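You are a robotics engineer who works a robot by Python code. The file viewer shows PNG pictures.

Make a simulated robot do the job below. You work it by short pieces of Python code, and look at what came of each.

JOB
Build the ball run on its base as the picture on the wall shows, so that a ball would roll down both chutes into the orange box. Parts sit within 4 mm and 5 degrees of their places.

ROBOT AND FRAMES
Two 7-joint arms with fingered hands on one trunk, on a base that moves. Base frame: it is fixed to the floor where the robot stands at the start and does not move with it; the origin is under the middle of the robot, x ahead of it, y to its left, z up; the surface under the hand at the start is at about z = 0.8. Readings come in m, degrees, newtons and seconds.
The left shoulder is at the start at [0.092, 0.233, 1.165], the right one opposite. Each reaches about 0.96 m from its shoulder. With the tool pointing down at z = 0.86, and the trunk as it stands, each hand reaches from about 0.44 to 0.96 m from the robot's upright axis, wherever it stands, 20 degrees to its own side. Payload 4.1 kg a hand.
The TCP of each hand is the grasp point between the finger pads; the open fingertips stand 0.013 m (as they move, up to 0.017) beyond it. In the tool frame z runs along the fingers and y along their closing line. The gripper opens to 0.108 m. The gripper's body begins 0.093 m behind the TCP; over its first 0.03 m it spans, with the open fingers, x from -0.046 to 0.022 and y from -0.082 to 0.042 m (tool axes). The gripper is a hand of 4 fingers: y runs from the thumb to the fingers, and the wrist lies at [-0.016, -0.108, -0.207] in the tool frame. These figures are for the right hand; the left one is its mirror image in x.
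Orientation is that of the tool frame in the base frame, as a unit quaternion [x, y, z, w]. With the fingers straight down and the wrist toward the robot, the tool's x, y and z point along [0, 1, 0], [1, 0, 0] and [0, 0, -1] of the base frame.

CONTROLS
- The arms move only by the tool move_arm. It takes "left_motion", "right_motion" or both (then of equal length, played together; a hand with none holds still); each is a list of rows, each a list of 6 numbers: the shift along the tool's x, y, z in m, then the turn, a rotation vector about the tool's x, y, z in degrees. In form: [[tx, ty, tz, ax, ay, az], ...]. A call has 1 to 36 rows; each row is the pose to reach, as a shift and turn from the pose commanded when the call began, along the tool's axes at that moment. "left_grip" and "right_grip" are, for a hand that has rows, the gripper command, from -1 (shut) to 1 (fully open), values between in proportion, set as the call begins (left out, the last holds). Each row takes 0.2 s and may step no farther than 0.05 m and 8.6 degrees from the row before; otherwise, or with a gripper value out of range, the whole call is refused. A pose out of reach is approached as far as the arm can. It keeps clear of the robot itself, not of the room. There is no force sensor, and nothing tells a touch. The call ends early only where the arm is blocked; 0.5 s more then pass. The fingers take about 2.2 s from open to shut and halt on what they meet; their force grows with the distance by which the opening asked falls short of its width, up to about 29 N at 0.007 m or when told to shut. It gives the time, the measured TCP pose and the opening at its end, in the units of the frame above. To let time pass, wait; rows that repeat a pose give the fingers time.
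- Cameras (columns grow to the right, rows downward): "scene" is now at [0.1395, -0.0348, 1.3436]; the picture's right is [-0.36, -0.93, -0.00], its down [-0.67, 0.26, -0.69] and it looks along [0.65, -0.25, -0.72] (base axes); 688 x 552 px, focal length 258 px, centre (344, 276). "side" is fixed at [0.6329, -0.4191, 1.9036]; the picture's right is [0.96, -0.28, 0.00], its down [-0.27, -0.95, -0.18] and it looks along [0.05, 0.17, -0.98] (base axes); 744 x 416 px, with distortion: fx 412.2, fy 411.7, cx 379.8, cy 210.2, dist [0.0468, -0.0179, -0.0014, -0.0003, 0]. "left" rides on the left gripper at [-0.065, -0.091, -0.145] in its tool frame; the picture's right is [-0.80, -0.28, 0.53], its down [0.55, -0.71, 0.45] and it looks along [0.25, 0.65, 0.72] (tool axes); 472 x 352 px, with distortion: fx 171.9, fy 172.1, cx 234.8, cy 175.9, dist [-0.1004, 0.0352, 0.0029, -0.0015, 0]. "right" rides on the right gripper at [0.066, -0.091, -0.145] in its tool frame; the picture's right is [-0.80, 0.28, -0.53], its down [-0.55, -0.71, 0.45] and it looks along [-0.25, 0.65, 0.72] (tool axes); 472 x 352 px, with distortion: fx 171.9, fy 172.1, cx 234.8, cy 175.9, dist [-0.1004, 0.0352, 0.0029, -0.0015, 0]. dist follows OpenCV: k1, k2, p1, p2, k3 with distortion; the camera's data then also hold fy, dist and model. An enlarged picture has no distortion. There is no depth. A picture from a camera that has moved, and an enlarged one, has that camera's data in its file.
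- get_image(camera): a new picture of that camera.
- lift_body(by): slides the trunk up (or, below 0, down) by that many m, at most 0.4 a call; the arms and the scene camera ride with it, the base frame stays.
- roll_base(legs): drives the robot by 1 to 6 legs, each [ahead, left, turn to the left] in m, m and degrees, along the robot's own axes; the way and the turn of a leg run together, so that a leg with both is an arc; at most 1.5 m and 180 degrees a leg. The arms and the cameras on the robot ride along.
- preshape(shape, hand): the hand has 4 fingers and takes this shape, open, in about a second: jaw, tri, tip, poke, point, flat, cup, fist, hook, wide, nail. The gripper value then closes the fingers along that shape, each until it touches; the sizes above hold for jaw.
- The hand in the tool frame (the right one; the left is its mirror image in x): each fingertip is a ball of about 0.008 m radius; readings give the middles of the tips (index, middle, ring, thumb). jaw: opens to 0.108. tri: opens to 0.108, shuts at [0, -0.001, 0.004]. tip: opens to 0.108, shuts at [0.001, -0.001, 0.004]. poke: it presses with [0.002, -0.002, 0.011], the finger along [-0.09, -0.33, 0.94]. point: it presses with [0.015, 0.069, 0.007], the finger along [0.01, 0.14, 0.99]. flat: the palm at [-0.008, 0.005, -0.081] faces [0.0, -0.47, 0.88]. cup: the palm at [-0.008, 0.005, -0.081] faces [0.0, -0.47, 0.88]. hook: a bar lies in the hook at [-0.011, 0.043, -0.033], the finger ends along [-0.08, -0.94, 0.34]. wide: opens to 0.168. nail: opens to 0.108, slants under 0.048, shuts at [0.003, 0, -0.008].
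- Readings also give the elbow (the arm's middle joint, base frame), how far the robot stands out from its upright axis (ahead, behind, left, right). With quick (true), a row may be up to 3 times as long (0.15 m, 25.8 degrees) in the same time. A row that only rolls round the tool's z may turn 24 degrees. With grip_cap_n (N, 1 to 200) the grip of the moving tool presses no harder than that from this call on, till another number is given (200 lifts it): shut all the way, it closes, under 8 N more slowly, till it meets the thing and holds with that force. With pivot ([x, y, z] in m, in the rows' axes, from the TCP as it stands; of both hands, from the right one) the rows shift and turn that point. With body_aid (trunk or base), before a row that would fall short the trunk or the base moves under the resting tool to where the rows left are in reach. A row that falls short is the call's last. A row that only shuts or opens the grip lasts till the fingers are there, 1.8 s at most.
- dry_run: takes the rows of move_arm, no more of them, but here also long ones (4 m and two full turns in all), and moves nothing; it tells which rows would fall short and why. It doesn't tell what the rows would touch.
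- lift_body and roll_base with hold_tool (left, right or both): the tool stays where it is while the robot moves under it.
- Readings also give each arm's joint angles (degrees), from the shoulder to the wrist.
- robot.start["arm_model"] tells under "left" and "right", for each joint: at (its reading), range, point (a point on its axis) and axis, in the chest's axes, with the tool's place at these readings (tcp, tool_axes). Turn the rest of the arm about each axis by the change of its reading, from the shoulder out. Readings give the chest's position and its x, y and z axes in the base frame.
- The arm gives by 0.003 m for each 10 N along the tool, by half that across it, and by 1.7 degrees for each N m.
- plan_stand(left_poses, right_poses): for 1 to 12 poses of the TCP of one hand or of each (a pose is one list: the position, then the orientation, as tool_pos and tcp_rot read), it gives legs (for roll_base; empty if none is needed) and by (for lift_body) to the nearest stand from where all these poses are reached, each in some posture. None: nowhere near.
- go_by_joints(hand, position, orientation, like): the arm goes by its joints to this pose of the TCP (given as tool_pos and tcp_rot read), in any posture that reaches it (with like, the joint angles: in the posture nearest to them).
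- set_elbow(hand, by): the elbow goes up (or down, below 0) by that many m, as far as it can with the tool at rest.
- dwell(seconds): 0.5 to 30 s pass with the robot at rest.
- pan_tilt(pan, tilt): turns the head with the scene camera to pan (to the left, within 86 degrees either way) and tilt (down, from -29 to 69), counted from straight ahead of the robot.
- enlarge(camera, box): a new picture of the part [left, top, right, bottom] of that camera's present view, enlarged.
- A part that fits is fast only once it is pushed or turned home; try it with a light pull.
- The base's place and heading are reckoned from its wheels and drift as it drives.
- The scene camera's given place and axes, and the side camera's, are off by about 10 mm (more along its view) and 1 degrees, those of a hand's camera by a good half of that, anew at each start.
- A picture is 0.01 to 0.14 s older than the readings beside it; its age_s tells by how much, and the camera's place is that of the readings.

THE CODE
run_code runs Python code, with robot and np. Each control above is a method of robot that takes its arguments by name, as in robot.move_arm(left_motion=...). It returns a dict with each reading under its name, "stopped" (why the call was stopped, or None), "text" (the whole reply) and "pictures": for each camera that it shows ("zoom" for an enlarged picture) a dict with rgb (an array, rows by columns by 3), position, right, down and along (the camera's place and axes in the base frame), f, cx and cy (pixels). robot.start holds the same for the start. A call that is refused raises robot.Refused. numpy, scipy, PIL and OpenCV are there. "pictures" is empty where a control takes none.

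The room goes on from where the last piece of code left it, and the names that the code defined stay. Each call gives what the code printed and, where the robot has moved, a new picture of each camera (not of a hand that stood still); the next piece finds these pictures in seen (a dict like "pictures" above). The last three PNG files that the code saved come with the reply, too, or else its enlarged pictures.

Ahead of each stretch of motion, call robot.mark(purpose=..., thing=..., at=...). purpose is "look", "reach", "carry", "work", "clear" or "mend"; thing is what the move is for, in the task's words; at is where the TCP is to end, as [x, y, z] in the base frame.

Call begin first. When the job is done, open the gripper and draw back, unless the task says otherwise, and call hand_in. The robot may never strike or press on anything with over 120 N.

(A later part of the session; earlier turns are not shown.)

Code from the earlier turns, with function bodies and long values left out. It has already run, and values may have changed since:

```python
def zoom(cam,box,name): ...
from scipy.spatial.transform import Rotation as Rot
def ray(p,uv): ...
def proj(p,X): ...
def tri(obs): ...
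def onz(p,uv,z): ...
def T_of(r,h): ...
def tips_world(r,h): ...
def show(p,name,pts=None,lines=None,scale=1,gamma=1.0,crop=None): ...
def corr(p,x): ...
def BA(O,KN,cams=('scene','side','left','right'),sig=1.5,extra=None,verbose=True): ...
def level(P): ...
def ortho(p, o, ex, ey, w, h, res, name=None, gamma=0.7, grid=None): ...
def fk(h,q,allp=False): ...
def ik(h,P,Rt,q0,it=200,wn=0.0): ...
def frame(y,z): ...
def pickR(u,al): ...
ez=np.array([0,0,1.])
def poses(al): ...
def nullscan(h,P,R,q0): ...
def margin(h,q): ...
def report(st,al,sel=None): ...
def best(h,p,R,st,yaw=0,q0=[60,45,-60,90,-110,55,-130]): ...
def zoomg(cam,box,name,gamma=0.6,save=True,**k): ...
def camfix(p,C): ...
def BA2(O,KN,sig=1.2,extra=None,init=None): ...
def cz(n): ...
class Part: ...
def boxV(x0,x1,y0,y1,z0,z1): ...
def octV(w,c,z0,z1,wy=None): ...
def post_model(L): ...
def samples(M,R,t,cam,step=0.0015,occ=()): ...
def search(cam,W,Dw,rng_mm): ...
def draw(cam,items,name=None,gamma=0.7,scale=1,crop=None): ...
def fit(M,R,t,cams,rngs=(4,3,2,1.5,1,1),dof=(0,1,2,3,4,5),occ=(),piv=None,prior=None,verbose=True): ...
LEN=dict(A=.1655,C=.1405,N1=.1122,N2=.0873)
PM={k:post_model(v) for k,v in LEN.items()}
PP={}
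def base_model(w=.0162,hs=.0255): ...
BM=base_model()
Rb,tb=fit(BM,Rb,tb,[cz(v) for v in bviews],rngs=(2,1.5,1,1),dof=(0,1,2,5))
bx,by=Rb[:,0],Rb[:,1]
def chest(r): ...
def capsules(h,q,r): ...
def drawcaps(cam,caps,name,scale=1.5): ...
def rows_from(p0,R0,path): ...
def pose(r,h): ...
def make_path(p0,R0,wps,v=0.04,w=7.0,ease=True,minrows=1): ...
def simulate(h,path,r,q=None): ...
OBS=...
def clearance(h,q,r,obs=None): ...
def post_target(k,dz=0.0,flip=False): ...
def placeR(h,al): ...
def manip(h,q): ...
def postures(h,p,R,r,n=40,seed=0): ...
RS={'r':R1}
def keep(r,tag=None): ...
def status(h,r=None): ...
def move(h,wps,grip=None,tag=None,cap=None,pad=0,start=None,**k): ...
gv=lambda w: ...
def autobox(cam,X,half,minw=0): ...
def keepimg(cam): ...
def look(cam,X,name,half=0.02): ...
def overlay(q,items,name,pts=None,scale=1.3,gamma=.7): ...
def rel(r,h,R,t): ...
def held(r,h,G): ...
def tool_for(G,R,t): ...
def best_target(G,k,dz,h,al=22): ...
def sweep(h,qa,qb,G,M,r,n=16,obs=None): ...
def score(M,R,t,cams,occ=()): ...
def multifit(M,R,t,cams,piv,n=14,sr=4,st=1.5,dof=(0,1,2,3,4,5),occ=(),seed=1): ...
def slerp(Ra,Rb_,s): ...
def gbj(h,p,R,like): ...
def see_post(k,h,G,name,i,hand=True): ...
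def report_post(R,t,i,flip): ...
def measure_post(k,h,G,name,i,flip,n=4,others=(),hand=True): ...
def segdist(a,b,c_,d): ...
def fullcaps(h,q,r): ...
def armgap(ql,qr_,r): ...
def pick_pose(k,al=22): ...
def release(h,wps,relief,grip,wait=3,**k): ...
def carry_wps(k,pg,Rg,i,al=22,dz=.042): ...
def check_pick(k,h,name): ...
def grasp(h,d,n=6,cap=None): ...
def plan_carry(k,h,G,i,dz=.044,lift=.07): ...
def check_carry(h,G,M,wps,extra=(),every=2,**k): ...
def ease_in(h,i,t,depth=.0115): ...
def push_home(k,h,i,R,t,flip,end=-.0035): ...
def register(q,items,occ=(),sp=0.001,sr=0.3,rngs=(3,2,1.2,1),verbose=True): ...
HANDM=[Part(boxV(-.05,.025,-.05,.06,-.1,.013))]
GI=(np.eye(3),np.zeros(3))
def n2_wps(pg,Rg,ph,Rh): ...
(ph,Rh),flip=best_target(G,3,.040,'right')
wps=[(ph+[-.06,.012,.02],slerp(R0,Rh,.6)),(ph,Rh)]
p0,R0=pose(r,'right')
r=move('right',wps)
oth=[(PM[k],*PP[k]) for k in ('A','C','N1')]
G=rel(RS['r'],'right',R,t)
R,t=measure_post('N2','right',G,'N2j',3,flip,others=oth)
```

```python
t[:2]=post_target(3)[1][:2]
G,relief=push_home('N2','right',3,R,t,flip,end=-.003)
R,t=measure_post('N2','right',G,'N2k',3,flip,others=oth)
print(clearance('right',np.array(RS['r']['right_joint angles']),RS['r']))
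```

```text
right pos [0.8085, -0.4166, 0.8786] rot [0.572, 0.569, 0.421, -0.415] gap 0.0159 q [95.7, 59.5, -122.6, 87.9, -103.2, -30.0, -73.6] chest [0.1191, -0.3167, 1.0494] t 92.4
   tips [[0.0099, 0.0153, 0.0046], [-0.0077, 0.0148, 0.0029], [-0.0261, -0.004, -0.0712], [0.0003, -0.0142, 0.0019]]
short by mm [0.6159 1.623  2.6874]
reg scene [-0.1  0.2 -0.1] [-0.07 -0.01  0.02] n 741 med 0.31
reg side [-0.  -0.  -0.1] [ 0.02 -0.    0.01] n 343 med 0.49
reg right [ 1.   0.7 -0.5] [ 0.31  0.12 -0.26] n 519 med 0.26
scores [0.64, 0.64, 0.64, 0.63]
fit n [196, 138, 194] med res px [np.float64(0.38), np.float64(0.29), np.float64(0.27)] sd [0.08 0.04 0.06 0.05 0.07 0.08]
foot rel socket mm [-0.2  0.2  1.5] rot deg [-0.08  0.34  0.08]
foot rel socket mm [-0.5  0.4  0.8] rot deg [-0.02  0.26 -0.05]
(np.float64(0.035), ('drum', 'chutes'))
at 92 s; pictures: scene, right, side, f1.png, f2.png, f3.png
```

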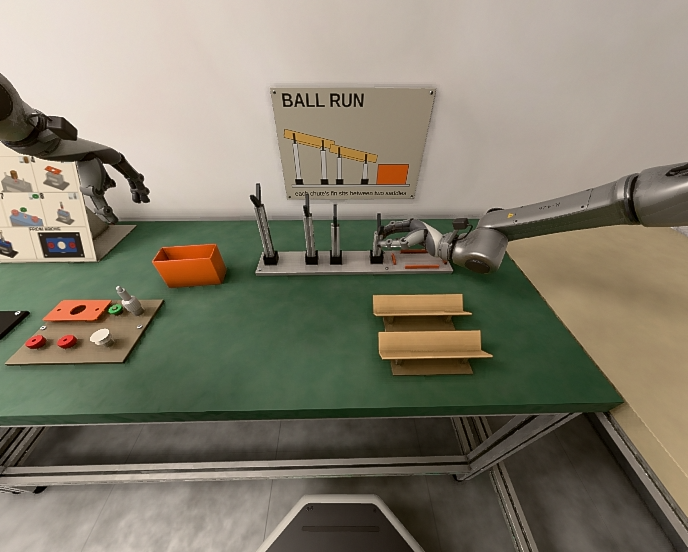

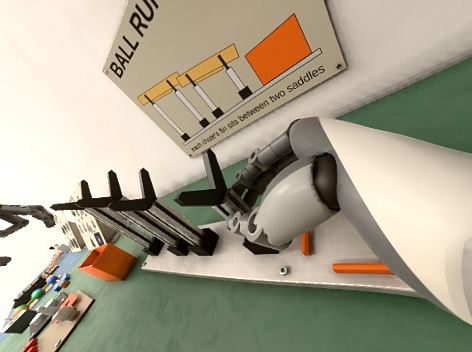

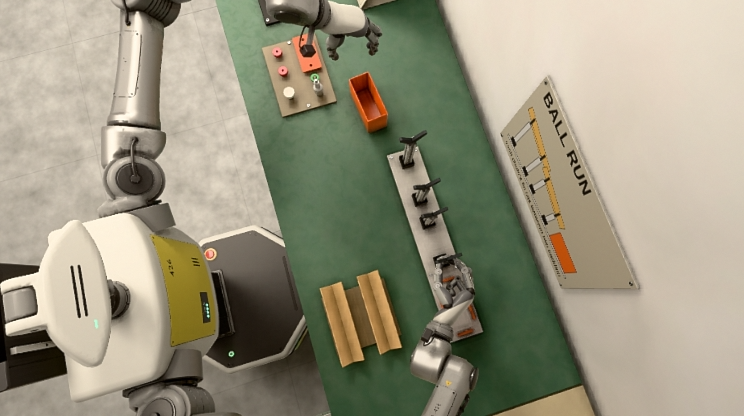

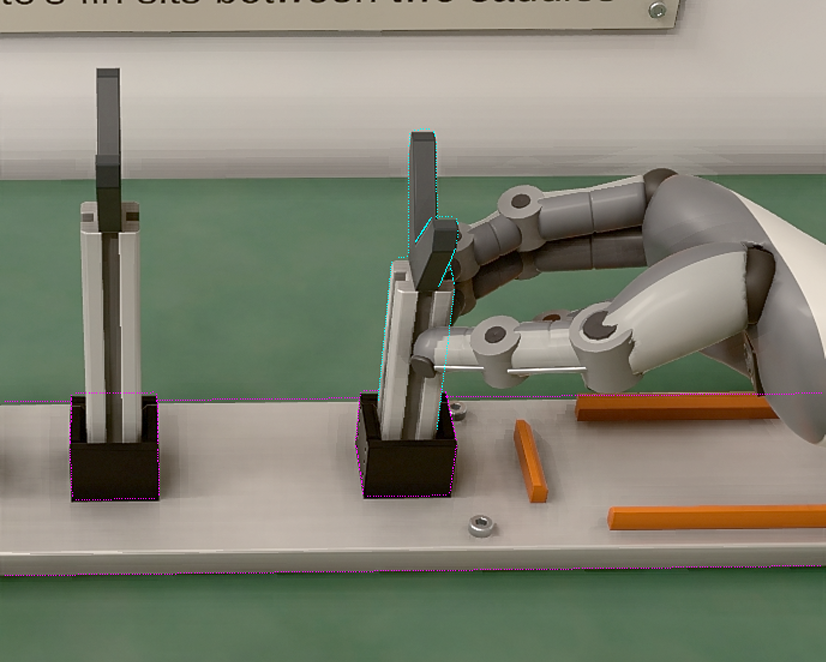

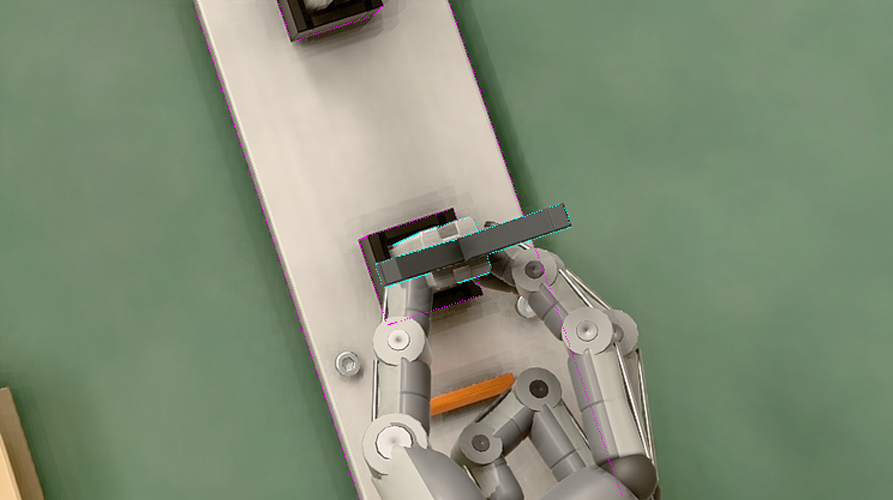

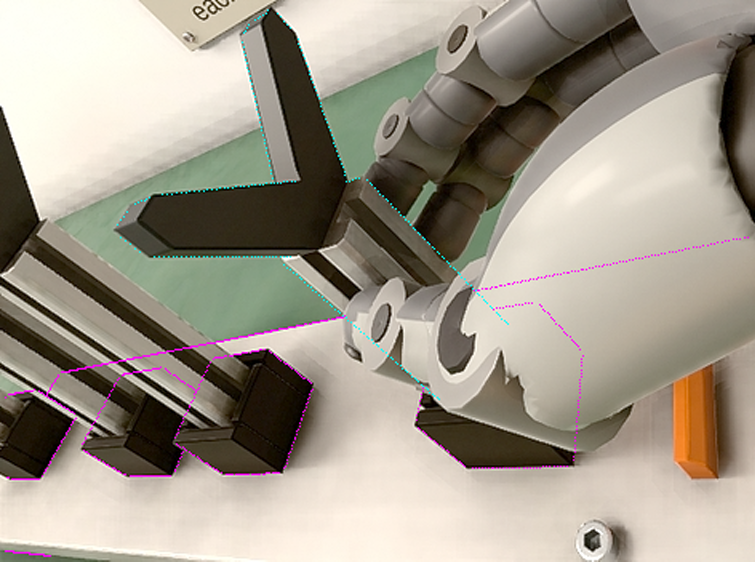

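```python
PP['N2']=post_target(3,.0013);OBS['postN2']=(0.773,0.845,-0.422,-0.398,0.8,0.94)
def chute_model(L=.195,a=.0275,b=.0021):
    M=[]
    for s in(1,-1):
        M.append(Part([[s*x,y,z] for x,z in[(0,0),(a,a),(a-b,a+b),(0,2*b)] for y in(-L/2,L/2)]))
    M.append(Part([[x,y,z] for x in(-.002,.002) for y,z in[(-.0495,0.002),(.0495,0.002),(-.0495,0),(.0495,0),(-.046,-.008),(.046,-.008)]],use=False))
    return M
zoomg('scene',[365,285,500,385],'ch_scene',save=False);zoomg('side',[305,260,425,375],'ch_side',save=False)
cv_=[cz('ch_scene'),cz('ch_side'),cz('e1_rB'),cz('chutes1'),cz('k2_scene')]
CH={}
Rz=lambda d:Rot.from_euler('z',d,degrees=True).as_matrix()
for L,a,b in [(.195,.0275,.0021),(.196,.0275,.0021),(.195,.0283,.0021),(.195,.029,.0021),(.195,.0283,.0028),(.197,.0283,.0021)]:
    CM=chute_model(L,a,b)
    Rf,tf=Rz(1.2),np.array([.6177,-.4847,.820]);Rn,tn=Rz(1.2),np.array([.5217,-.487,.820])
    Rf,tf=fit(CM,Rf,tf,cv_,dof=(0,1,2,5),occ=[(CM,Rn,tn)],verbose=False);Rn,tn=fit(CM,Rn,tn,cv_,dof=(0,1,2,5),occ=[(CM,Rf,tf)],verbose=False)
    print(L,a,b,tf,tn,round(score(CM,Rf,tf,cv_,[(CM,Rn,tn)]),3),round(score(CM,Rn,tn,cv_,[(CM,Rf,tf)]),3))
def box_model(w,l,h): return [Part(octV(w/2,.0012,0,h,wy=l/2))]
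zoomg('scene',[140,235,240,300],'bx_scene',save=False);zoomg('side',[335,55,415,140],'bx_side',save=False);zoomg('left',[245,155,370,270],'bx_left',save=False)
bv=[cz('bx_scene'),cz('bx_side'),cz('bx_left'),cz('box_scene')]
for w,l,h in [(.057,.130,.085),(.056,.130,.085),(.058,.130,.085),(.057,.129,.085),(.057,.131,.085),(.056,.130,.084)]:
    XM=box_model(w,l,h);Rx,tx=fit(XM,Rz(7.2),np.array([.7455,.055,.8003]),bv,dof=(0,1,2,5),verbose=False)
    print(w,l,h,tx,Rot.from_matrix(Rx).as_rotvec(degrees=True)[2].round(2),round(score(XM,Rx,tx,bv),3))
```

```text
0.195 0.0275 0.0021 [ 0.6172 -0.4839  0.8203] [ 0.5212 -0.4857  0.8211] 0.547 0.499
0.196 0.0275 0.0021 [ 0.6176 -0.4842  0.8199] [ 0.5215 -0.4864  0.82  ] 0.574 0.52
0.195 0.0283 0.0021 [ 0.6175 -0.4841  0.8197] [ 0.5215 -0.4863  0.8198] 0.852 0.817
0.195 0.029 0.0021 [ 0.6175 -0.4841  0.8195] [ 0.522  -0.4865  0.819 ] 0.572 0.5
0.195 0.0283 0.0028 [ 0.6176 -0.484   0.8196] [ 0.5215 -0.4861  0.8196] 0.828 0.814
0.197 0.0283 0.0021 [ 0.6175 -0.4841  0.8197] [ 0.5215 -0.4865  0.8197] 0.828 0.805
0.057 0.13 0.085 [0.7449 0.0553 0.8002] 6.83 0.596
0.056 0.13 0.085 [0.7439 0.0551 0.8014] 6.67 0.602
0.058 0.13 0.085 [0.745  0.0552 0.8   ] 6.61 0.575
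0.057 0.129 0.085 [0.7447 0.0554 0.8003] 7.08 0.629
0.057 0.131 0.085 [0.7449 0.0546 0.8002] 6.79 0.548
0.056 0.13 0.084 [0.7437 0.055  0.8022] 6.88 0.631
at 92 s; pictures: 311_zoom.png, 312_zoom.png, 313_zoom.png
```

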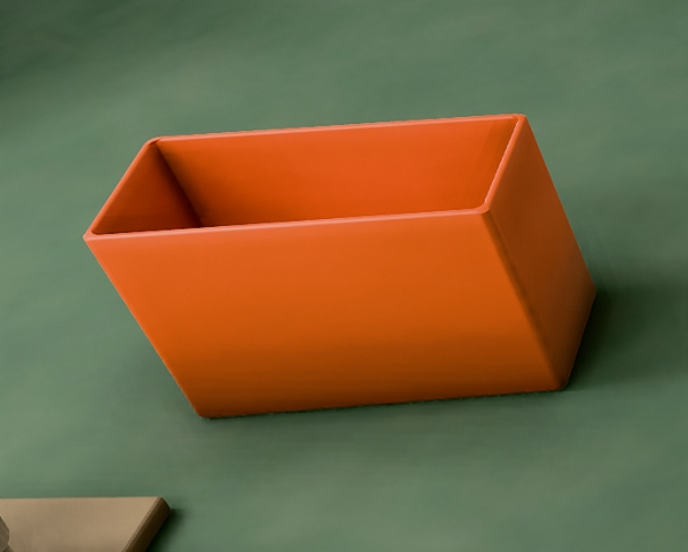

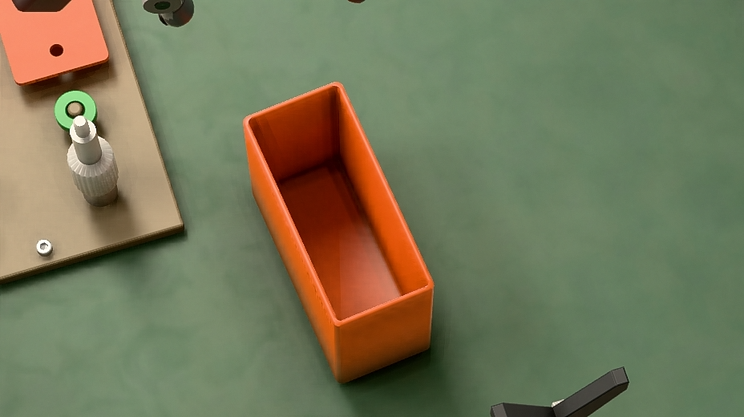

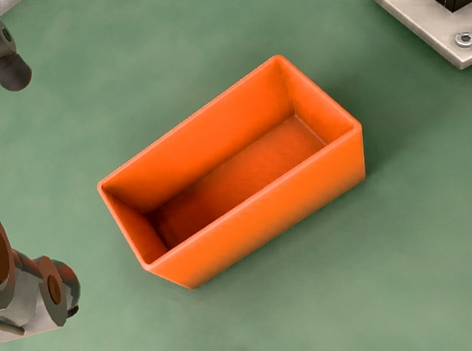

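```python
CM=chute_model(.1955,.0283,.0024);XM=box_model(.0566,.129,.085)
Rf,tf=fit(CM,Rf,tf,cv_,dof=(0,1,2,5),occ=[(CM,Rn,tn)]);Rn,tn=fit(CM,Rn,tn,cv_,dof=(0,1,2,5),occ=[(CM,Rf,tf)])
Rx,tx=fit(XM,Rz(7),np.array([.7447,.0553,.8003]),bv[:2],dof=(0,1,5));print(tx,Rot.from_matrix(Rx).as_rotvec(degrees=True),tf,Rot.from_matrix(Rf).as_rotvec(degrees=True),tn,Rot.from_matrix(Rn).as_rotvec(degrees=True))
r=RS['r'];p0,R0=pose(r,'right');pk=np.array([.62,-.72,1.0]);D=frame(bx,-ez)
wpsR=[(p0-by*.055+ez*.03,R0),(np.array([.75,-.58,.98]),slerp(R0,D,.45)),(pk,D)]
check_carry('right',GI,HANDM,wpsR)
qR=simulate('right',make_path(p0,R0,wpsR),r)[-1][0]
pb=tx+ez*.067;Rbx=frame(Rx[:,0],-ez);tbox=tb+by*(-.4035);pt=tbox+ez*.067
pl,Rl=pose(r,'left');q=simulate('left',make_path(pl,Rl,[(pb+ez*.06,Rbx),(pb,Rbx)]),r)[-1][0];print(q.round(0))
wpsB=[(pb+ez*.04,Rbx),(np.array([.68,-.06,.95]),D),(np.array([.675,-.40,.955]),D),(pt+[-.05,0,.06],D),(pt+ez*.022,D)]
obs={k:v for k,v in OBS.items() if k!='box'}
for (p,R),(q,e) in list(zip(make_path(pb,Rbx,wpsB)+[(pt,D)],simulate('left',make_path(pb,Rbx,wpsB)+[(pt,D)],r,q)))[::2]: print(p.round(3),q.round(0),round(e,4),*clearance('left',q,r,obs),*armgap(q,qR,r))
```

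```text
fit n [338, 428, 364, 366, 369] med res px [np.float64(0.36), np.float64(0.25), np.float64(0.25), np.float64(0.05), np.float64(0.5)] sd [0.03 0.04 0.04 0.01]
fit n [364, 364, 269, 365, 365] med res px [np.float64(0.74), np.float64(0.25), np.float64(0.5), np.float64(0.21), np.float64(0.5)] sd [0.03 0.03 0.04 0.01]
fit n [352, 352] med res px [np.float64(0.53), np.float64(0.51)] sd [0.04 0.05 0.04]
[0.7451 0.0556 0.8003] [0.     0.     7.2856] [ 0.6176 -0.4841  0.8196] [0.     0.     1.2752] [ 0.5215 -0.4863  0.8196] [0.     0.     1.3075]
0 [ 0.809 -0.435  0.889] [  98.   60. -125.   87. -107.  -31.  -68.] e0.000 part: postN2 0.0 arm: 0.05 ('drum', 'chutes') other arm 0.348 ('upper', 'upper')
2 [ 0.81  -0.479  0.913] [ 103.   64. -130.   87. -114.  -33.  -60.] e0.000 part: postN2 0.036 arm: 0.094 ('hand', 'chutes') other arm 0.347 ('upper', 'upper')
4 [ 0.795 -0.521  0.944] [ 119.   66. -142.   91. -125.  -28.  -51.] e0.000 part: postN2 0.077 arm: 0.139 ('hand', 'chutes') other arm 0.346 ('upper', 'upper')
6 [ 0.763 -0.562  0.974] [ 133.   71. -146.  101. -159.  -17.  -24.] e0.001 part: chutes 0.101 arm: 0.186 ('hand', 'chutes') other arm 0.345 ('upper', 'upper')
8 [ 0.728 -0.609  0.987] [ 157.   69. -146.  114. -163.  -17.  -18.] e0.251 part: chutes 0.118 arm: 0.281 ('hand', 'postN2') other arm 0.344 ('upper', 'upper')
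10 [ 0.689 -0.654  0.995] [ 169.   66. -146.  126. -163.  -22.  -14.] e0.381 part: chutes 0.145 arm: 0.304 ('upper', 'side table') other arm 0.343 ('upper', 'upper')
12 [ 0.65  -0.692  0.999] [ 169.   66. -146.  129. -163.  -35.    1.] e0.450 part: chutes 0.159 arm: 0.302 ('hand', 'chutes') other arm 0.333 ('upper', 'palm')
13 [ 0.634 -0.707  1.   ] [ 169.   79. -146.  116. -163.  -56.   19.] e0.526 part: chutes 0.166 arm: 0.304 ('upper', 'side table') other arm 0.343 ('upper', 'upper')
14 [ 0.62 -0.72  1.  ] [ 169.  104. -146.   94. -163.  -80.   17.] e0.588 part: chutes 0.173 arm: 0.293 ('upper', 'side table') other arm 0.343 ('upper', 'upper')
[  57.   81.  -48.  102. -113.   68. -135.]
[0.745 0.056 0.889] [  58.   81.  -47.  101. -111.   69. -136.] 0.0 0.108 ('hand', 'peg') 0.344 ('upper', 'upper')
[0.74  0.05  0.919] [  61.   82.  -46.  102. -108.   72. -137.] 0.0 0.135 ('hand', 'peg') 0.344 ('upper', 'upper')
[0.707 0.004 0.94 ] [  64.   82.  -45.  110. -108.   77. -132.] 0.0 0.137 ('hand', 'postA') 0.343 ('upper', 'upper')
[ 0.68  -0.063  0.95 ] [  69.   76.  -45.  116. -109.   84. -124.] 0.0 0.124 ('hand', 'postA') 0.343 ('upper', 'upper')
[ 0.678 -0.132  0.952] [  75.   66.  -48.  117. -112.   91. -115.] 0.0 0.114 ('hand', 'postA') 0.342 ('upper', 'upper')
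[ 0.676 -0.21   0.954] [  81.   54.  -51.  114. -115.   98. -107.] 0.0 0.126 ('hand', 'postA') 0.341 ('upper', 'upper')
[ 0.675 -0.291  0.955] [  86.   42.  -54.  109. -118.  102. -102.] 0.0 0.135 ('hand', 'postC') 0.281 ('cam', 'palm')
[ 0.675 -0.366  0.955] [  90.   31.  -56.  101. -121.  103.  -99.] 0.0 0.134 ('elbow', 'postA') 0.222 ('cam', 'palm')
[ 0.682 -0.435  0.954] [  94.   21.  -58.   91. -123.  102.  -99.] 0.0 0.116 ('elbow', 'postA') 0.17 ('drum', 'palm')
[ 0.72  -0.502  0.948] [  97.   12.  -59.   74. -126.   97. -104.] 0.0 0.125 ('elbow', 'postA') 0.13 ('drum', 'palm')
[ 0.761 -0.528  0.939] [  98.    7.  -59.   60. -128.   91. -111.] 0.0 0.132 ('hand', 'postN2') 0.136 ('drum', 'palm')
[ 0.795 -0.528  0.915] [  96.    5.  -60.   52. -129.   86. -115.] 0.0 0.103 ('hand', 'postN2') 0.17 ('drum', 'palm')
[ 0.811 -0.528  0.879] [  94.    3.  -61.   48. -131.   82. -116.] 0.0 0.075 ('hand', 'postN2') 0.203 ('drum', 'palm')
at 92 s; pictures: none, as the robot has not moved
```

```python
for w2,s2,pk in [([.73,-.47,.96],.5,[.62,-.70,1.0]),([.70,-.47,.95],.5,[.62,-.70,1.0]),([.70,-.49,.95],.35,[.62,-.70,1.0]),([.68,-.47,.95],.5,[.62,-.68,.98]),([.70,-.52,.94],.3,[.62,-.70,.98]),([.70,-.47,.96],.7,[.62,-.70,.98])]:
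    wpsR=[(p0-by*.045+ez*.025,R0),(np.array(w2),slerp(R0,D,s2)),(np.array(pk),D)]
    path=make_path(p0,R0,wpsR);sim=simulate('right',path,r);Q=np.array([q for q,e in sim])
    print(w2,s2,pk,'emax',round(max(e for q,e in sim),4),'minmargin',min(margin('right',q) for q in Q).round(0),'maxstep',np.abs(np.diff(Q,axis=0)).max().round(0),Q[-1].round(0),capsules('right',Q[-1],r)[1][1].round(2),*min(clearance('right',q,r) for q in Q[1:]))
```

```text
[0.73, -0.47, 0.96] 0.5 [0.62, -0.7, 1.0] emax 0.4531 minmargin 1.0 maxstep 20.0 [ 169.   58. -146.  137. -163.  -30.   -7.] [ 0.28 -0.7   1.43] 0.069 ('drum', 'chutes')
[0.7, -0.47, 0.95] 0.5 [0.62, -0.7, 1.0] emax 0.4529 minmargin 1.0 maxstep 20.0 [ 169.   58. -146.  137. -163.  -30.   -7.] [ 0.28 -0.7   1.43] 0.071 ('drum', 'chutes')
[0.7, -0.49, 0.95] 0.35 [0.62, -0.7, 1.0] emax 0.4574 minmargin 1.0 maxstep 27.0 [ 169.   58. -146.  136. -163.  -32.   -4.] [ 0.28 -0.7   1.43] 0.069 ('drum', 'chutes')
[0.68, -0.47, 0.95] 0.5 [0.62, -0.68, 0.98] emax 0.3976 minmargin 1.0 maxstep 20.0 [ 169.   54. -146.  142. -163.  -10.  -30.] [ 0.28 -0.67  1.44] 0.071 ('drum', 'chutes')
[0.7, -0.52, 0.94] 0.3 [0.62, -0.7, 0.98] emax 0.4336 minmargin 1.0 maxstep 32.0 [ 169.   57. -146.  141. -163.  -19.  -22.] [ 0.28 -0.69  1.43] 0.069 ('drum', 'chutes')
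[0.7, -0.47, 0.96] 0.7 [0.62, -0.7, 0.98] emax 0.431 minmargin 1.0 maxstep 18.0 [ 169.   57. -146.  141. -163.  -18.  -25.] [ 0.28 -0.69  1.43] 0.069 ('drum', 'chutes')
at 92 s; pictures: none, as the robot has not moved
```

```python
c,Rc=chest(r);ret=(p0-by*.06+ez*.055-bx*.01,R0)
wpsR=[(p0-by*.04+ez*.02,R0),ret];sim=simulate('right',make_path(p0,R0,wpsR),r);qa=sim[-1][0];print(qa.round(0))
pk=np.array([.64,-.70,.99]);qR,e,_=ik('right',Rc.T@(pk-c),Rc.T@D,[70,85,-70,105,-108,60,-130]);print(qR.round(0),e,capsules('right',qR,r)[1][1].round(2))
sweep('right',qa,qR,GI,HANDM,r,n=11)
pgc=tf+ez*.027;print(simulate('right',make_path(pk,D,[(pgc+ez*.06,D),(pgc,D)]),r,qR)[-1][0].round(0))
qq=simulate('left',make_path(pb,Rbx,wpsB)+[(pt,D)],r,simulate('left',make_path(pl,Rl,[(pb+ez*.06,Rbx),(pb,Rbx)]),r)[-1][0])
print(min(armgap(q,qR,r) for q,e in qq))
```

```text
[ 105.   66. -130.   89. -113.  -33.  -60.]
[  77.  103.  -63.  113.  -89.   62. -147.] 8.234343937112463e-05 [ 0.27 -0.92  1.16]
0.00 [ 0.8   -0.477  0.934] foot [ 0.8   -0.477  0.934] postN2 0.041 (np.float64(0.1), ('hand', 'chutes'))
0.10 [ 0.812 -0.488  0.934] foot [ 0.812 -0.488  0.934] postN2 0.042 (np.float64(0.105), ('hand', 'chutes'))
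0.20 [ 0.818 -0.503  0.936] foot [ 0.818 -0.503  0.936] postN2 0.051 (np.float64(0.113), ('hand', 'chutes'))
0.30 [ 0.819 -0.523  0.938] foot [ 0.819 -0.523  0.938] postN2 0.066 (np.float64(0.123), ('hand', 'chutes'))
0.40 [ 0.813 -0.545  0.942] foot [ 0.813 -0.545  0.942] postN2 0.086 (np.float64(0.135), ('hand', 'chutes'))
0.50 [ 0.8   -0.57   0.947] foot [ 0.8   -0.57   0.947] table 0.095 (np.float64(0.151), ('hand', 'chutes'))
0.60 [ 0.78  -0.595  0.952] foot [ 0.78  -0.595  0.952] chutes 0.103 (np.float64(0.169), ('hand', 'chutes'))
0.70 [ 0.754 -0.622  0.959] foot [ 0.754 -0.622  0.959] chutes 0.108 (np.float64(0.189), ('hand', 'chutes'))
0.80 [ 0.721 -0.648  0.968] foot [ 0.721 -0.648  0.968] chutes 0.112 (np.float64(0.213), ('hand', 'chutes'))
0.90 [ 0.683 -0.675  0.978] foot [ 0.683 -0.675  0.978] chutes 0.128 (np.float64(0.237), ('hand', 'chutes'))
1.00 [ 0.64 -0.7   0.99] foot [ 0.64 -0.7   0.99] chutes 0.153 (np.float64(0.258), ('upper', 'side table'))
[  78.   68.  -69.  131. -121.   80.  -98.]
(np.float64(0.051), ('cam', 'palm'))
at 92 s; pictures: none, as the robot has not moved
```

```python
pk=np.array([.645,-.725,.99])
L=nullscan('right',Rc.T@(pk-c),Rc.T@D,qR)
for q in L[::2]: print(q.round(0),capsules('right',q,r)[1][1].round(2))
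qR=min(L,key=lambda q:abs(q[0]-80));print(qR.round(0))
robot.mark(purpose='clear',thing='shortest post',at=pk.tolist())
r=release('right',wpsR,0.003,gv(.055))
try: r=gbj('right',pk,D,qR)
except robot.Refused as e: print('refused',e)
```

```text
[ 145.  103. -141.  110.  -85.   52. -153.] [ 0.25 -0.91  1.21]
[ 135.  104. -129.  110.  -86.   54. -153.] [ 0.25 -0.91  1.2 ]
[ 124.  105. -117.  110.  -86.   55. -153.] [ 0.25 -0.91  1.19]
[ 113.  105. -105.  111.  -86.   57. -153.] [ 0.25 -0.91  1.18]
[ 102.  105.  -93.  111.  -86.   58. -153.] [ 0.25 -0.91  1.18]
[  92.  105.  -82.  111.  -86.   59. -153.] [ 0.25 -0.92  1.17]
[  81.  105.  -70.  110.  -87.   60. -153.] [ 0.26 -0.92  1.17]
[  70.  105.  -58.  110.  -87.   61. -153.] [ 0.26 -0.92  1.16]
[  60.  104.  -46.  110.  -87.   63. -153.] [ 0.26 -0.92  1.15]
[  49.  102.  -34.  109.  -88.   65. -153.] [ 0.26 -0.92  1.14]
[  40.   99.  -22.  109.  -90.   69. -152.] [ 0.27 -0.93  1.12]
[  34.   94.  -11.  108.  -94.   75. -153.] [ 0.28 -0.93  1.09]
[  31.   87.   -2.  108.  -98.   83. -154.] [ 0.3  -0.92  1.05]
[  31.   78.    6.  109. -104.   93. -156.] [ 0.33 -0.91  1.  ]
[  32.   69.   12.  109. -110.  102. -159.] [ 0.36 -0.89  0.96]
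[  34.   61.   18.  110. -117.  111. -163.] [ 0.39 -0.86  0.93]
[  81.  105.  -70.  110.  -87.   60. -153.]
rows 6 err mm [-1.4 -1.  -0.5] deg [-0.   -0.06  0.36]
right pos [0.7985, -0.4778, 0.9331] rot [0.57, 0.571, 0.42, -0.416] gap 0.0552 q [103.3, 68.2, -125.6, 91.0, -117.3, -30.0, -58.3] chest [0.1218, -0.3164, 1.0497] t 94.5
   tips [[0.0092, 0.0349, 0.0045], [-0.01, 0.0352, 0.0039], [-0.0267, -0.0078, -0.0595], [-0.0033, -0.0352, 0.0028]]
err mm [ 0.6 -0.1  0.1] [-0.08  0.08  0.17]
right pos [0.6456, -0.7251, 0.9901] rot [0.698, 0.717, -0.001, 0.0] gap 0.0552 q [79.3, 105.7, -67.9, 111.3, -86.5, 60.0, -152.5] chest [0.1196, -0.3168, 1.0495] t 96.8
   tips [[0.0092, 0.0349, 0.0045], [-0.01, 0.0352, 0.0039], [-0.0267, -0.0078, -0.0595], [-0.0033, -0.0352, 0.0028]]
at 97 s; pictures: scene, right, side
```

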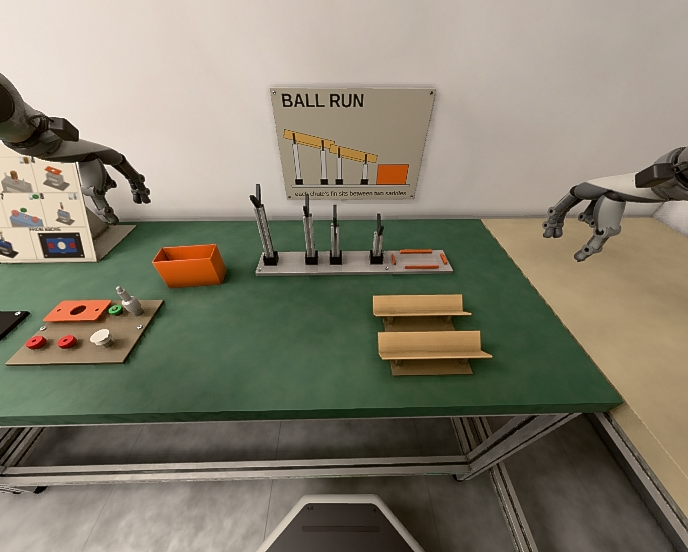

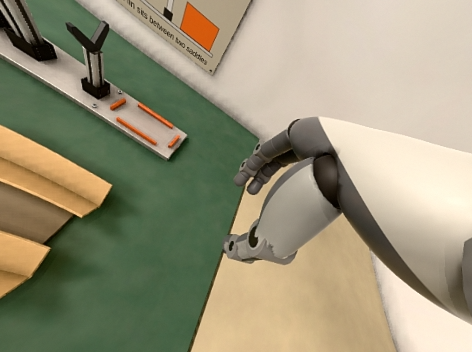

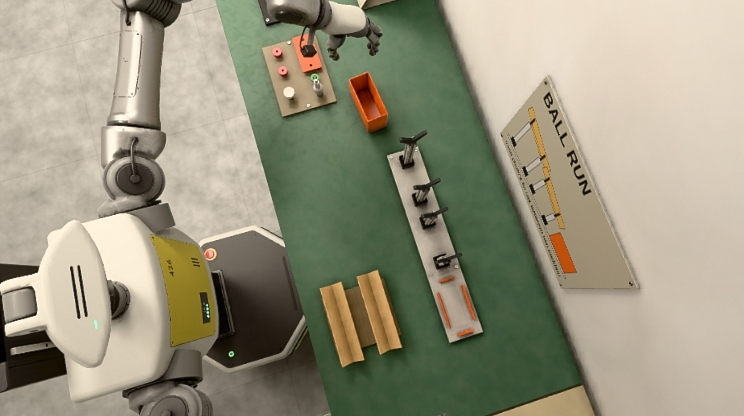

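```python
def check_posts(tag):
    pts=[tb,tb+ez*.2,tb-by*.3,tb-by*.3+ez*.13]
    q1=look('scene',pts,tag+'_scene');q2=look('side',pts,tag+'_side',.04)
    for k,i in (('A',0),('C',1),('N1',2),('N2',3)):
        R,t=fit(PM[k],*post_target(i,.0013),[q1,q2],occ=[(BM,Rb,tb)]+EXTRA,rngs=(3,2,1.2,1),verbose=False);print(k,end=' ');report_post(R,t,i,False)
    return q1,q2
EXTRA=[]
q1,q2=check_posts('P4');overlay(q1,[(PM[k],*PP[k]) for k in LEN],'f3')
pb=tx+ez*.066;Rbx=frame(Rx[:,0],-ez)
robot.mark(purpose='reach',thing='orange box',at=pb.tolist())
keep(robot.preshape(shape='jaw',hand='left'))
r=move('left',[(pb+[0,.005,.06],Rbx),(pb+ez*.045,Rbx)],grip=gv(.088))
q1=look('scene',[tx-by*.07,tx+by*.07+ez*.1],'B1_scene');q2=look('left',[tx-by*.06+ez*.08,tx+by*.06+ez*.08],'B1_hand',.05)
tp=tips_world(r,'left');overlay(q1,[(XM,Rx,tx)],'f1',tp);overlay(q2,[(XM,Rx,tx)],'f2',tp,scale=2)
print('tips in box frame',((tp-tx)@Rx*1000).round(1).tolist())
```

```text
A foot rel socket mm [-0.5 -0.6  1.5] rot deg [-0.11  0.26  0.08]
C foot rel socket mm [-0.8  0.2  1.7] rot deg [0.08 0.1  0.38]
N1 foot rel socket mm [-1.  -0.   2.2] rot deg [0.05 0.35 0.31]
N2 foot rel socket mm [-0.9  0.5  2.1] rot deg [ 0.09  0.31 -0.14]
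rows 4 err mm [0.1 2.2 2.2] deg [ 0.24  0.1  -0.39]
left pos [0.7452, 0.0578, 0.9135] rot [0.663, 0.748, 0.001, -0.002] gap 0.086 q [59.7, 82.4, -45.3, 101.3, -108.5, 71.2, -137.9] chest [0.1194, -0.3172, 1.0495] t 99.1
   tips [[-0.0083, 0.0505, 0.0041], [0.0094, 0.0507, 0.0044], [0.0282, 0.0509, 0.0002], [0.0065, -0.0496, 0.003]]
tips in box frame [[50.8, -6.5, 109.0], [51.1, 11.2, 108.8], [51.5, 30.0, 113.1], [-49.2, 9.0, 110.3]]
at 99 s; pictures: scene, left, side, f3.png, f1.png, f2.png
```

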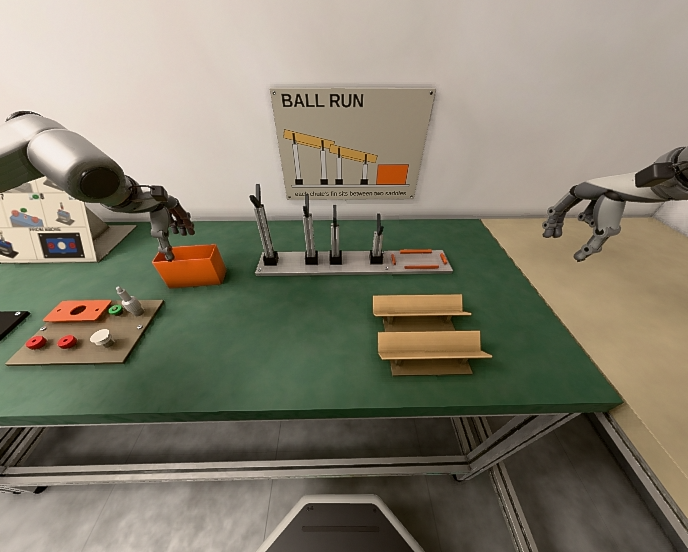

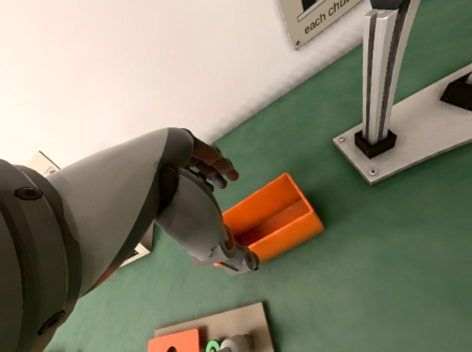

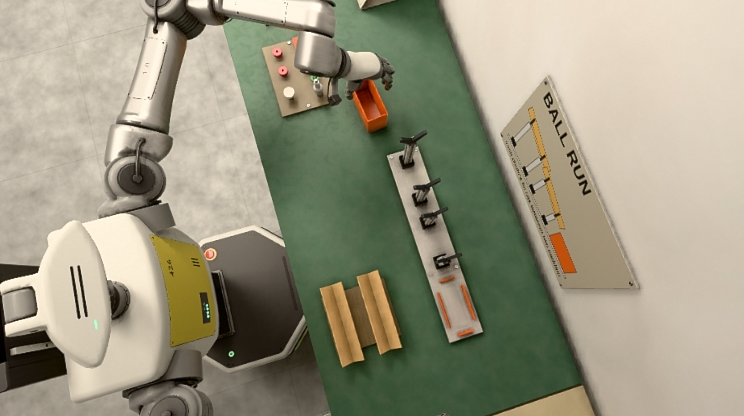

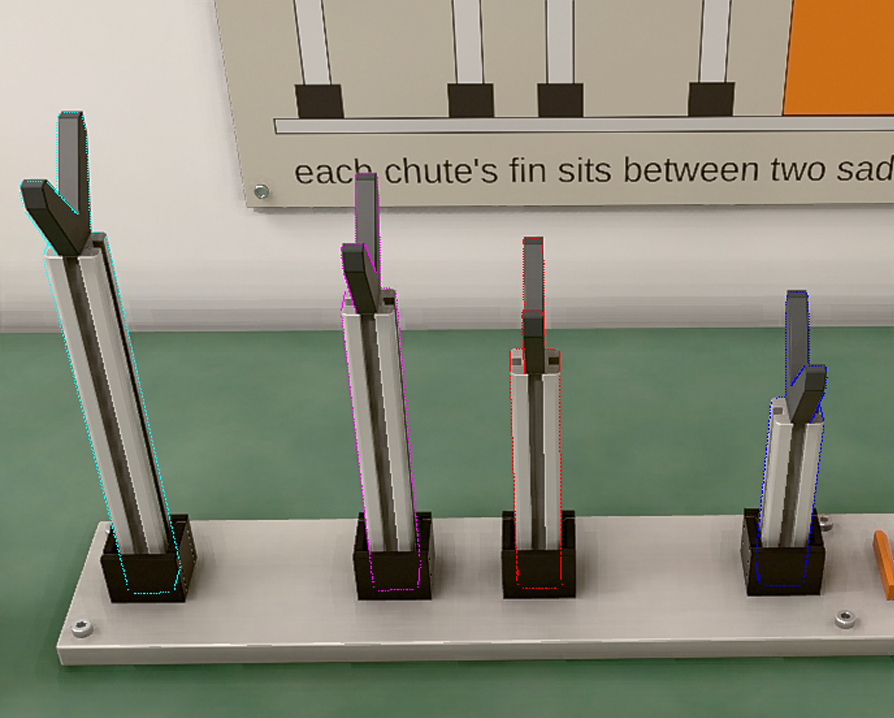

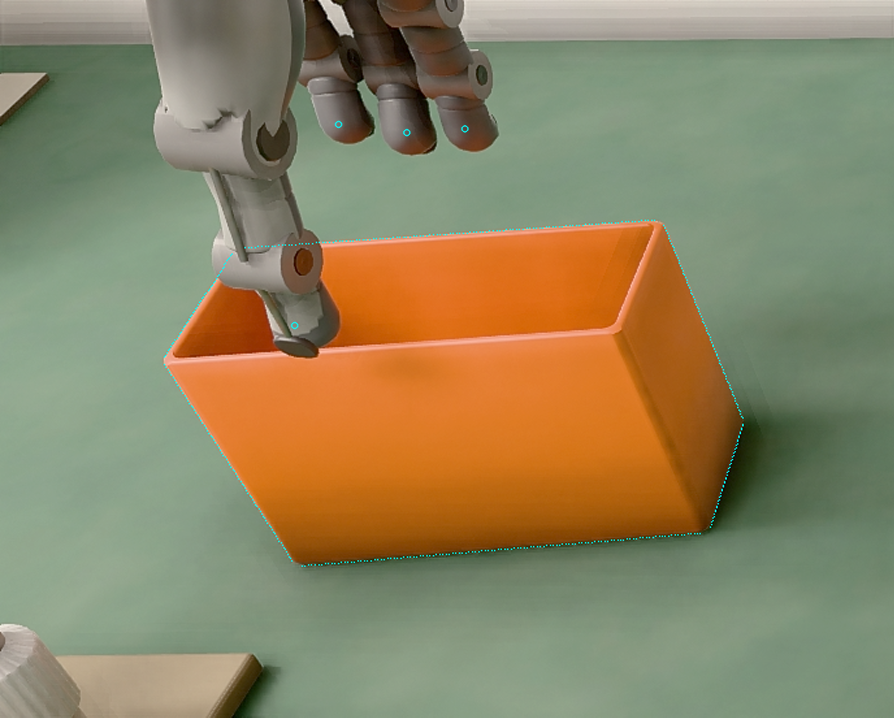

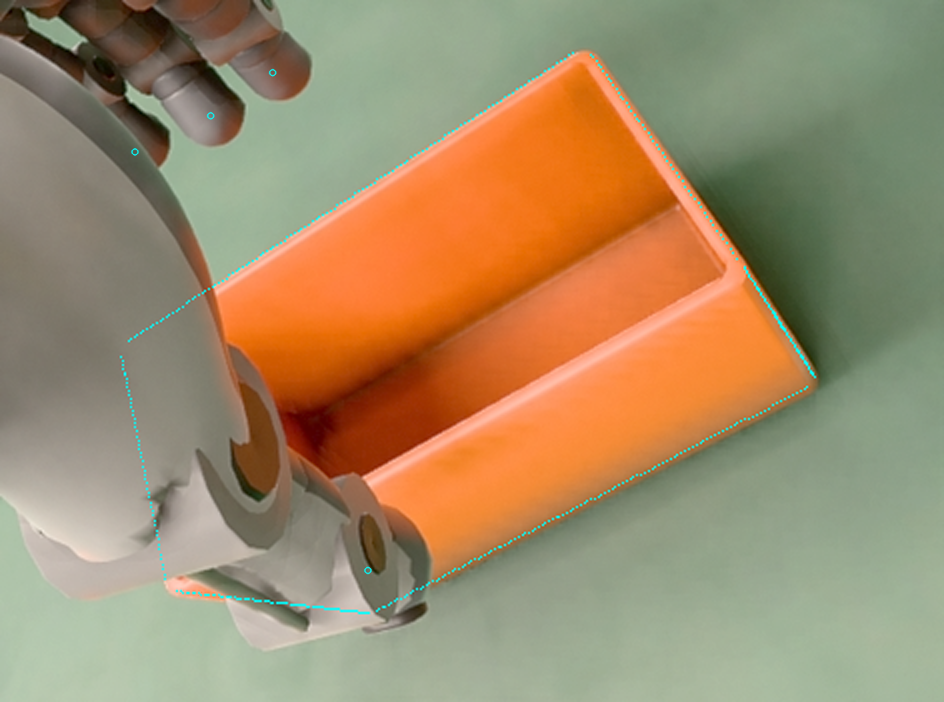

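```python
pb=tx+ez*.068-Rx[:,1]*.007
r=move('left',[(pb,Rbx)],v=.025)
r=grasp('left',[0,0,0],n=1,cap=16)
q1=look('scene',[tx-by*.07,tx+by*.07+ez*.1],'B2_scene');q2=look('left',[tx-by*.06+ez*.08,tx+by*.06+ez*.0],'B2_hand',.05);q3=look('side',[tx-by*.07,tx+by*.07+ez*.1],'B2_side',.04)
R,t=fit(XM,Rx,tx,[q1,q3],rngs=(4,3,2,1.2));print(t-tx,Rot.from_matrix(R@Rx.T).as_rotvec(degrees=True))
tp=tips_world(r,'left');overlay(q1,[(XM,R,t)],'f1',tp);overlay(q2,[(XM,R,t)],'f2',tp,scale=2)
print('tips in box frame',((tp-t)@R*1000).round(1).tolist())
G=rel(r,'left',R,t);p0,R0=pose(r,'left');ph,Rh=tool_for(G,Rb,tbox+ez*.018)
OBS.pop('box',None)
wps=[(p0+ez*.045,R0),(np.array([.685,-.055,.95]),Rh),(np.array([.68,-.38,.955]),Rh),(ph+[-.055,.02,.05],Rh),(ph,Rh)]
check_carry('left',G,XM,wps,extra=[(ph-ez*.018,Rh)])
check_carry('left',GI,[Part(boxV(-.025,.05,-.06,.065,-.1,.013))],wps,every=3)
```

```text
rows 3 err mm [-0.1 -1.  -0.7] deg [-0.18  0.31 -0.07]
left pos [0.7459, 0.0477, 0.8676] rot [0.661, 0.75, -0.003, -0.001] gap 0.0893 q [56.4, 80.3, -47.0, 102.5, -112.9, 68.1, -134.1] chest [0.1197, -0.317, 1.0495] t 100.2
   tips [[-0.0077, 0.051, 0.0044], [0.0103, 0.0517, 0.0042], [0.0283, 0.0521, 0.0007], [0.0058, -0.0522, 0.0031]]
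left pos [0.7457, 0.0479, 0.8676] rot [0.661, 0.751, -0.003, -0.001] gap 0.051 q [56.4, 80.4, -47.0, 102.5, -112.9, 68.1, -134.0] chest [0.1196, -0.3171, 1.0495] t 102.5
   tips [[-0.0079, 0.0322, 0.0039], [0.0087, 0.0319, 0.0042], [0.0278, 0.0324, -0.0005], [0.0045, -0.0368, 0.0033]]
fit n [332, 245] med res px [np.float64(0.55), np.float64(0.43)] sd [0.06 0.07 0.08 0.08 0.07 0.06]
[-0.0015 -0.0007  0.0001] [-0.5367  0.4694  0.2922]
tips in box frame [[32.7, -15.8, 63.3], [32.5, 0.8, 63.1], [33.0, 19.8, 68.0], [-36.3, -3.1, 63.8]]
0 [0.746 0.048 0.89 ] [  59.   80.  -46.  101. -111.   71. -135.] e0.000 part: knobs 0.017 arm: 0.112 ('hand', 'peg') other arm 0.35 ('upper', 'upper')
2 [0.741 0.043 0.923] [  61.   81.  -45.  102. -108.   73. -137.] e0.000 part: knobs 0.015 arm: 0.142 ('hand', 'peg') other arm 0.35 ('upper', 'upper')
4 [ 0.704 -0.007  0.943] [  65.   81.  -44.  110. -108.   78. -131.] e0.000 part: knobs 0.026 arm: 0.133 ('hand', 'postA') other arm 0.35 ('upper', 'upper')
6 [ 0.684 -0.074  0.951] [  70.   74.  -45.  116. -110.   85. -123.] e0.000 part: postA 0.052 arm: 0.117 ('hand', 'postA') other arm 0.349 ('upper', 'upper')
8 [ 0.682 -0.147  0.953] [  76.   63.  -48.  116. -113.   93. -114.] e0.000 part: postA 0.055 arm: 0.111 ('hand', 'postA') other arm 0.348 ('upper', 'upper')
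10 [ 0.681 -0.228  0.954] [  82.   51.  -52.  113. -117.   99. -107.] e0.000 part: postC 0.06 arm: 0.126 ('elbow', 'peg') other arm 0.318 ('cam', 'cam')
12 [ 0.68  -0.31   0.955] [  87.   39.  -55.  107. -119.  102. -102.] e0.000 part: chutes 0.042 arm: 0.136 ('hand', 'postC') other arm 0.237 ('cam', 'cam')
14 [ 0.68  -0.385  0.955] [  91.   28.  -57.   98. -122.  103.  -99.] e0.000 part: chutes 0.038 arm: 0.125 ('elbow', 'postA') other arm 0.164 ('cam', 'cam')
16 [ 0.706 -0.457  0.953] [  95.   18.  -58.   84. -125.  100. -102.] e0.000 part: postN2 0.043 arm: 0.116 ('elbow', 'postA') other arm 0.106 ('cam', 'cam')
18 [ 0.746 -0.508  0.949] [  97.   10.  -59.   67. -127.   94. -109.] e0.000 part: postN2 0.013 arm: 0.129 ('elbow', 'postA') other arm 0.089 ('cam', 'palm')
20 [ 0.781 -0.528  0.931] [  97.    6.  -59.   56. -129.   89. -114.] e0.000 part: postN2 0.033 arm: 0.119 ('hand', 'postN2') other arm 0.078 ('cam', 'palm')
22 [ 0.812 -0.536  0.897] [  96.    2.  -59.   46. -131.   82. -118.] e0.000 part: table 0.03 arm: 0.093 ('hand', 'postN2') other arm 0.08 ('cam', 'palm')
23 [ 0.812 -0.536  0.879] [  95.    2.  -60.   47. -132.   81. -117.] e0.000 part: table 0.012 arm: 0.081 ('hand', 'postN2') other arm 0.079 ('cam', 'palm')
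0 [0.746 0.048 0.89 ] [  59.   80.  -46.  101. -111.   71. -135.] e0.000 part: knobs 0.027 arm: 0.112 ('hand', 'peg') other arm 0.35 ('upper', 'upper')
3 [0.726 0.024 0.934] [  63.   81.  -45.  105. -108.   75. -135.] e0.000 part: peg 0.062 arm: 0.139 ('hand', 'postA') other arm 0.35 ('upper', 'upper')
6 [ 0.684 -0.074  0.951] [  70.   74.  -45.  116. -110.   85. -123.] e0.000 part: postA 0.021 arm: 0.117 ('hand', 'postA') other arm 0.349 ('upper', 'upper')
9 [ 0.682 -0.187  0.953] [  79.   57.  -50.  115. -115.   96. -110.] e0.000 part: postA 0.019 arm: 0.116 ('hand', 'postA') other arm 0.348 ('upper', 'upper')
12 [ 0.68  -0.31   0.955] [  87.   39.  -55.  107. -119.  102. -102.] e0.000 part: postN1 0.025 arm: 0.136 ('hand', 'postC') other arm 0.237 ('cam', 'cam')
15 [ 0.689 -0.422  0.954] [  93.   23.  -58.   92. -123.  102. -100.] e0.000 part: postN2 0.02 arm: 0.116 ('elbow', 'postA') other arm 0.131 ('cam', 'cam')
18 [ 0.746 -0.508  0.949] [  97.   10.  -59.   67. -127.   94. -109.] e0.000 part: postN2 0.035 arm: 0.129 ('elbow', 'postA') other arm 0.089 ('cam', 'palm')
21 [ 0.797 -0.534  0.913] [  97.    4.  -59.   51. -130.   85. -116.] e0.000 part: postN2 0.061 arm: 0.105 ('hand', 'postN2') other arm 0.078 ('cam', 'palm')
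22 [ 0.812 -0.536  0.897] [  96.    2.  -59.   46. -131.   82. -118.] e0.000 part: postN2 0.064 arm: 0.093 ('hand', 'postN2') other arm 0.08 ('cam', 'palm')
at 102 s; pictures: scene, left, side, f1.png, f2.png
```

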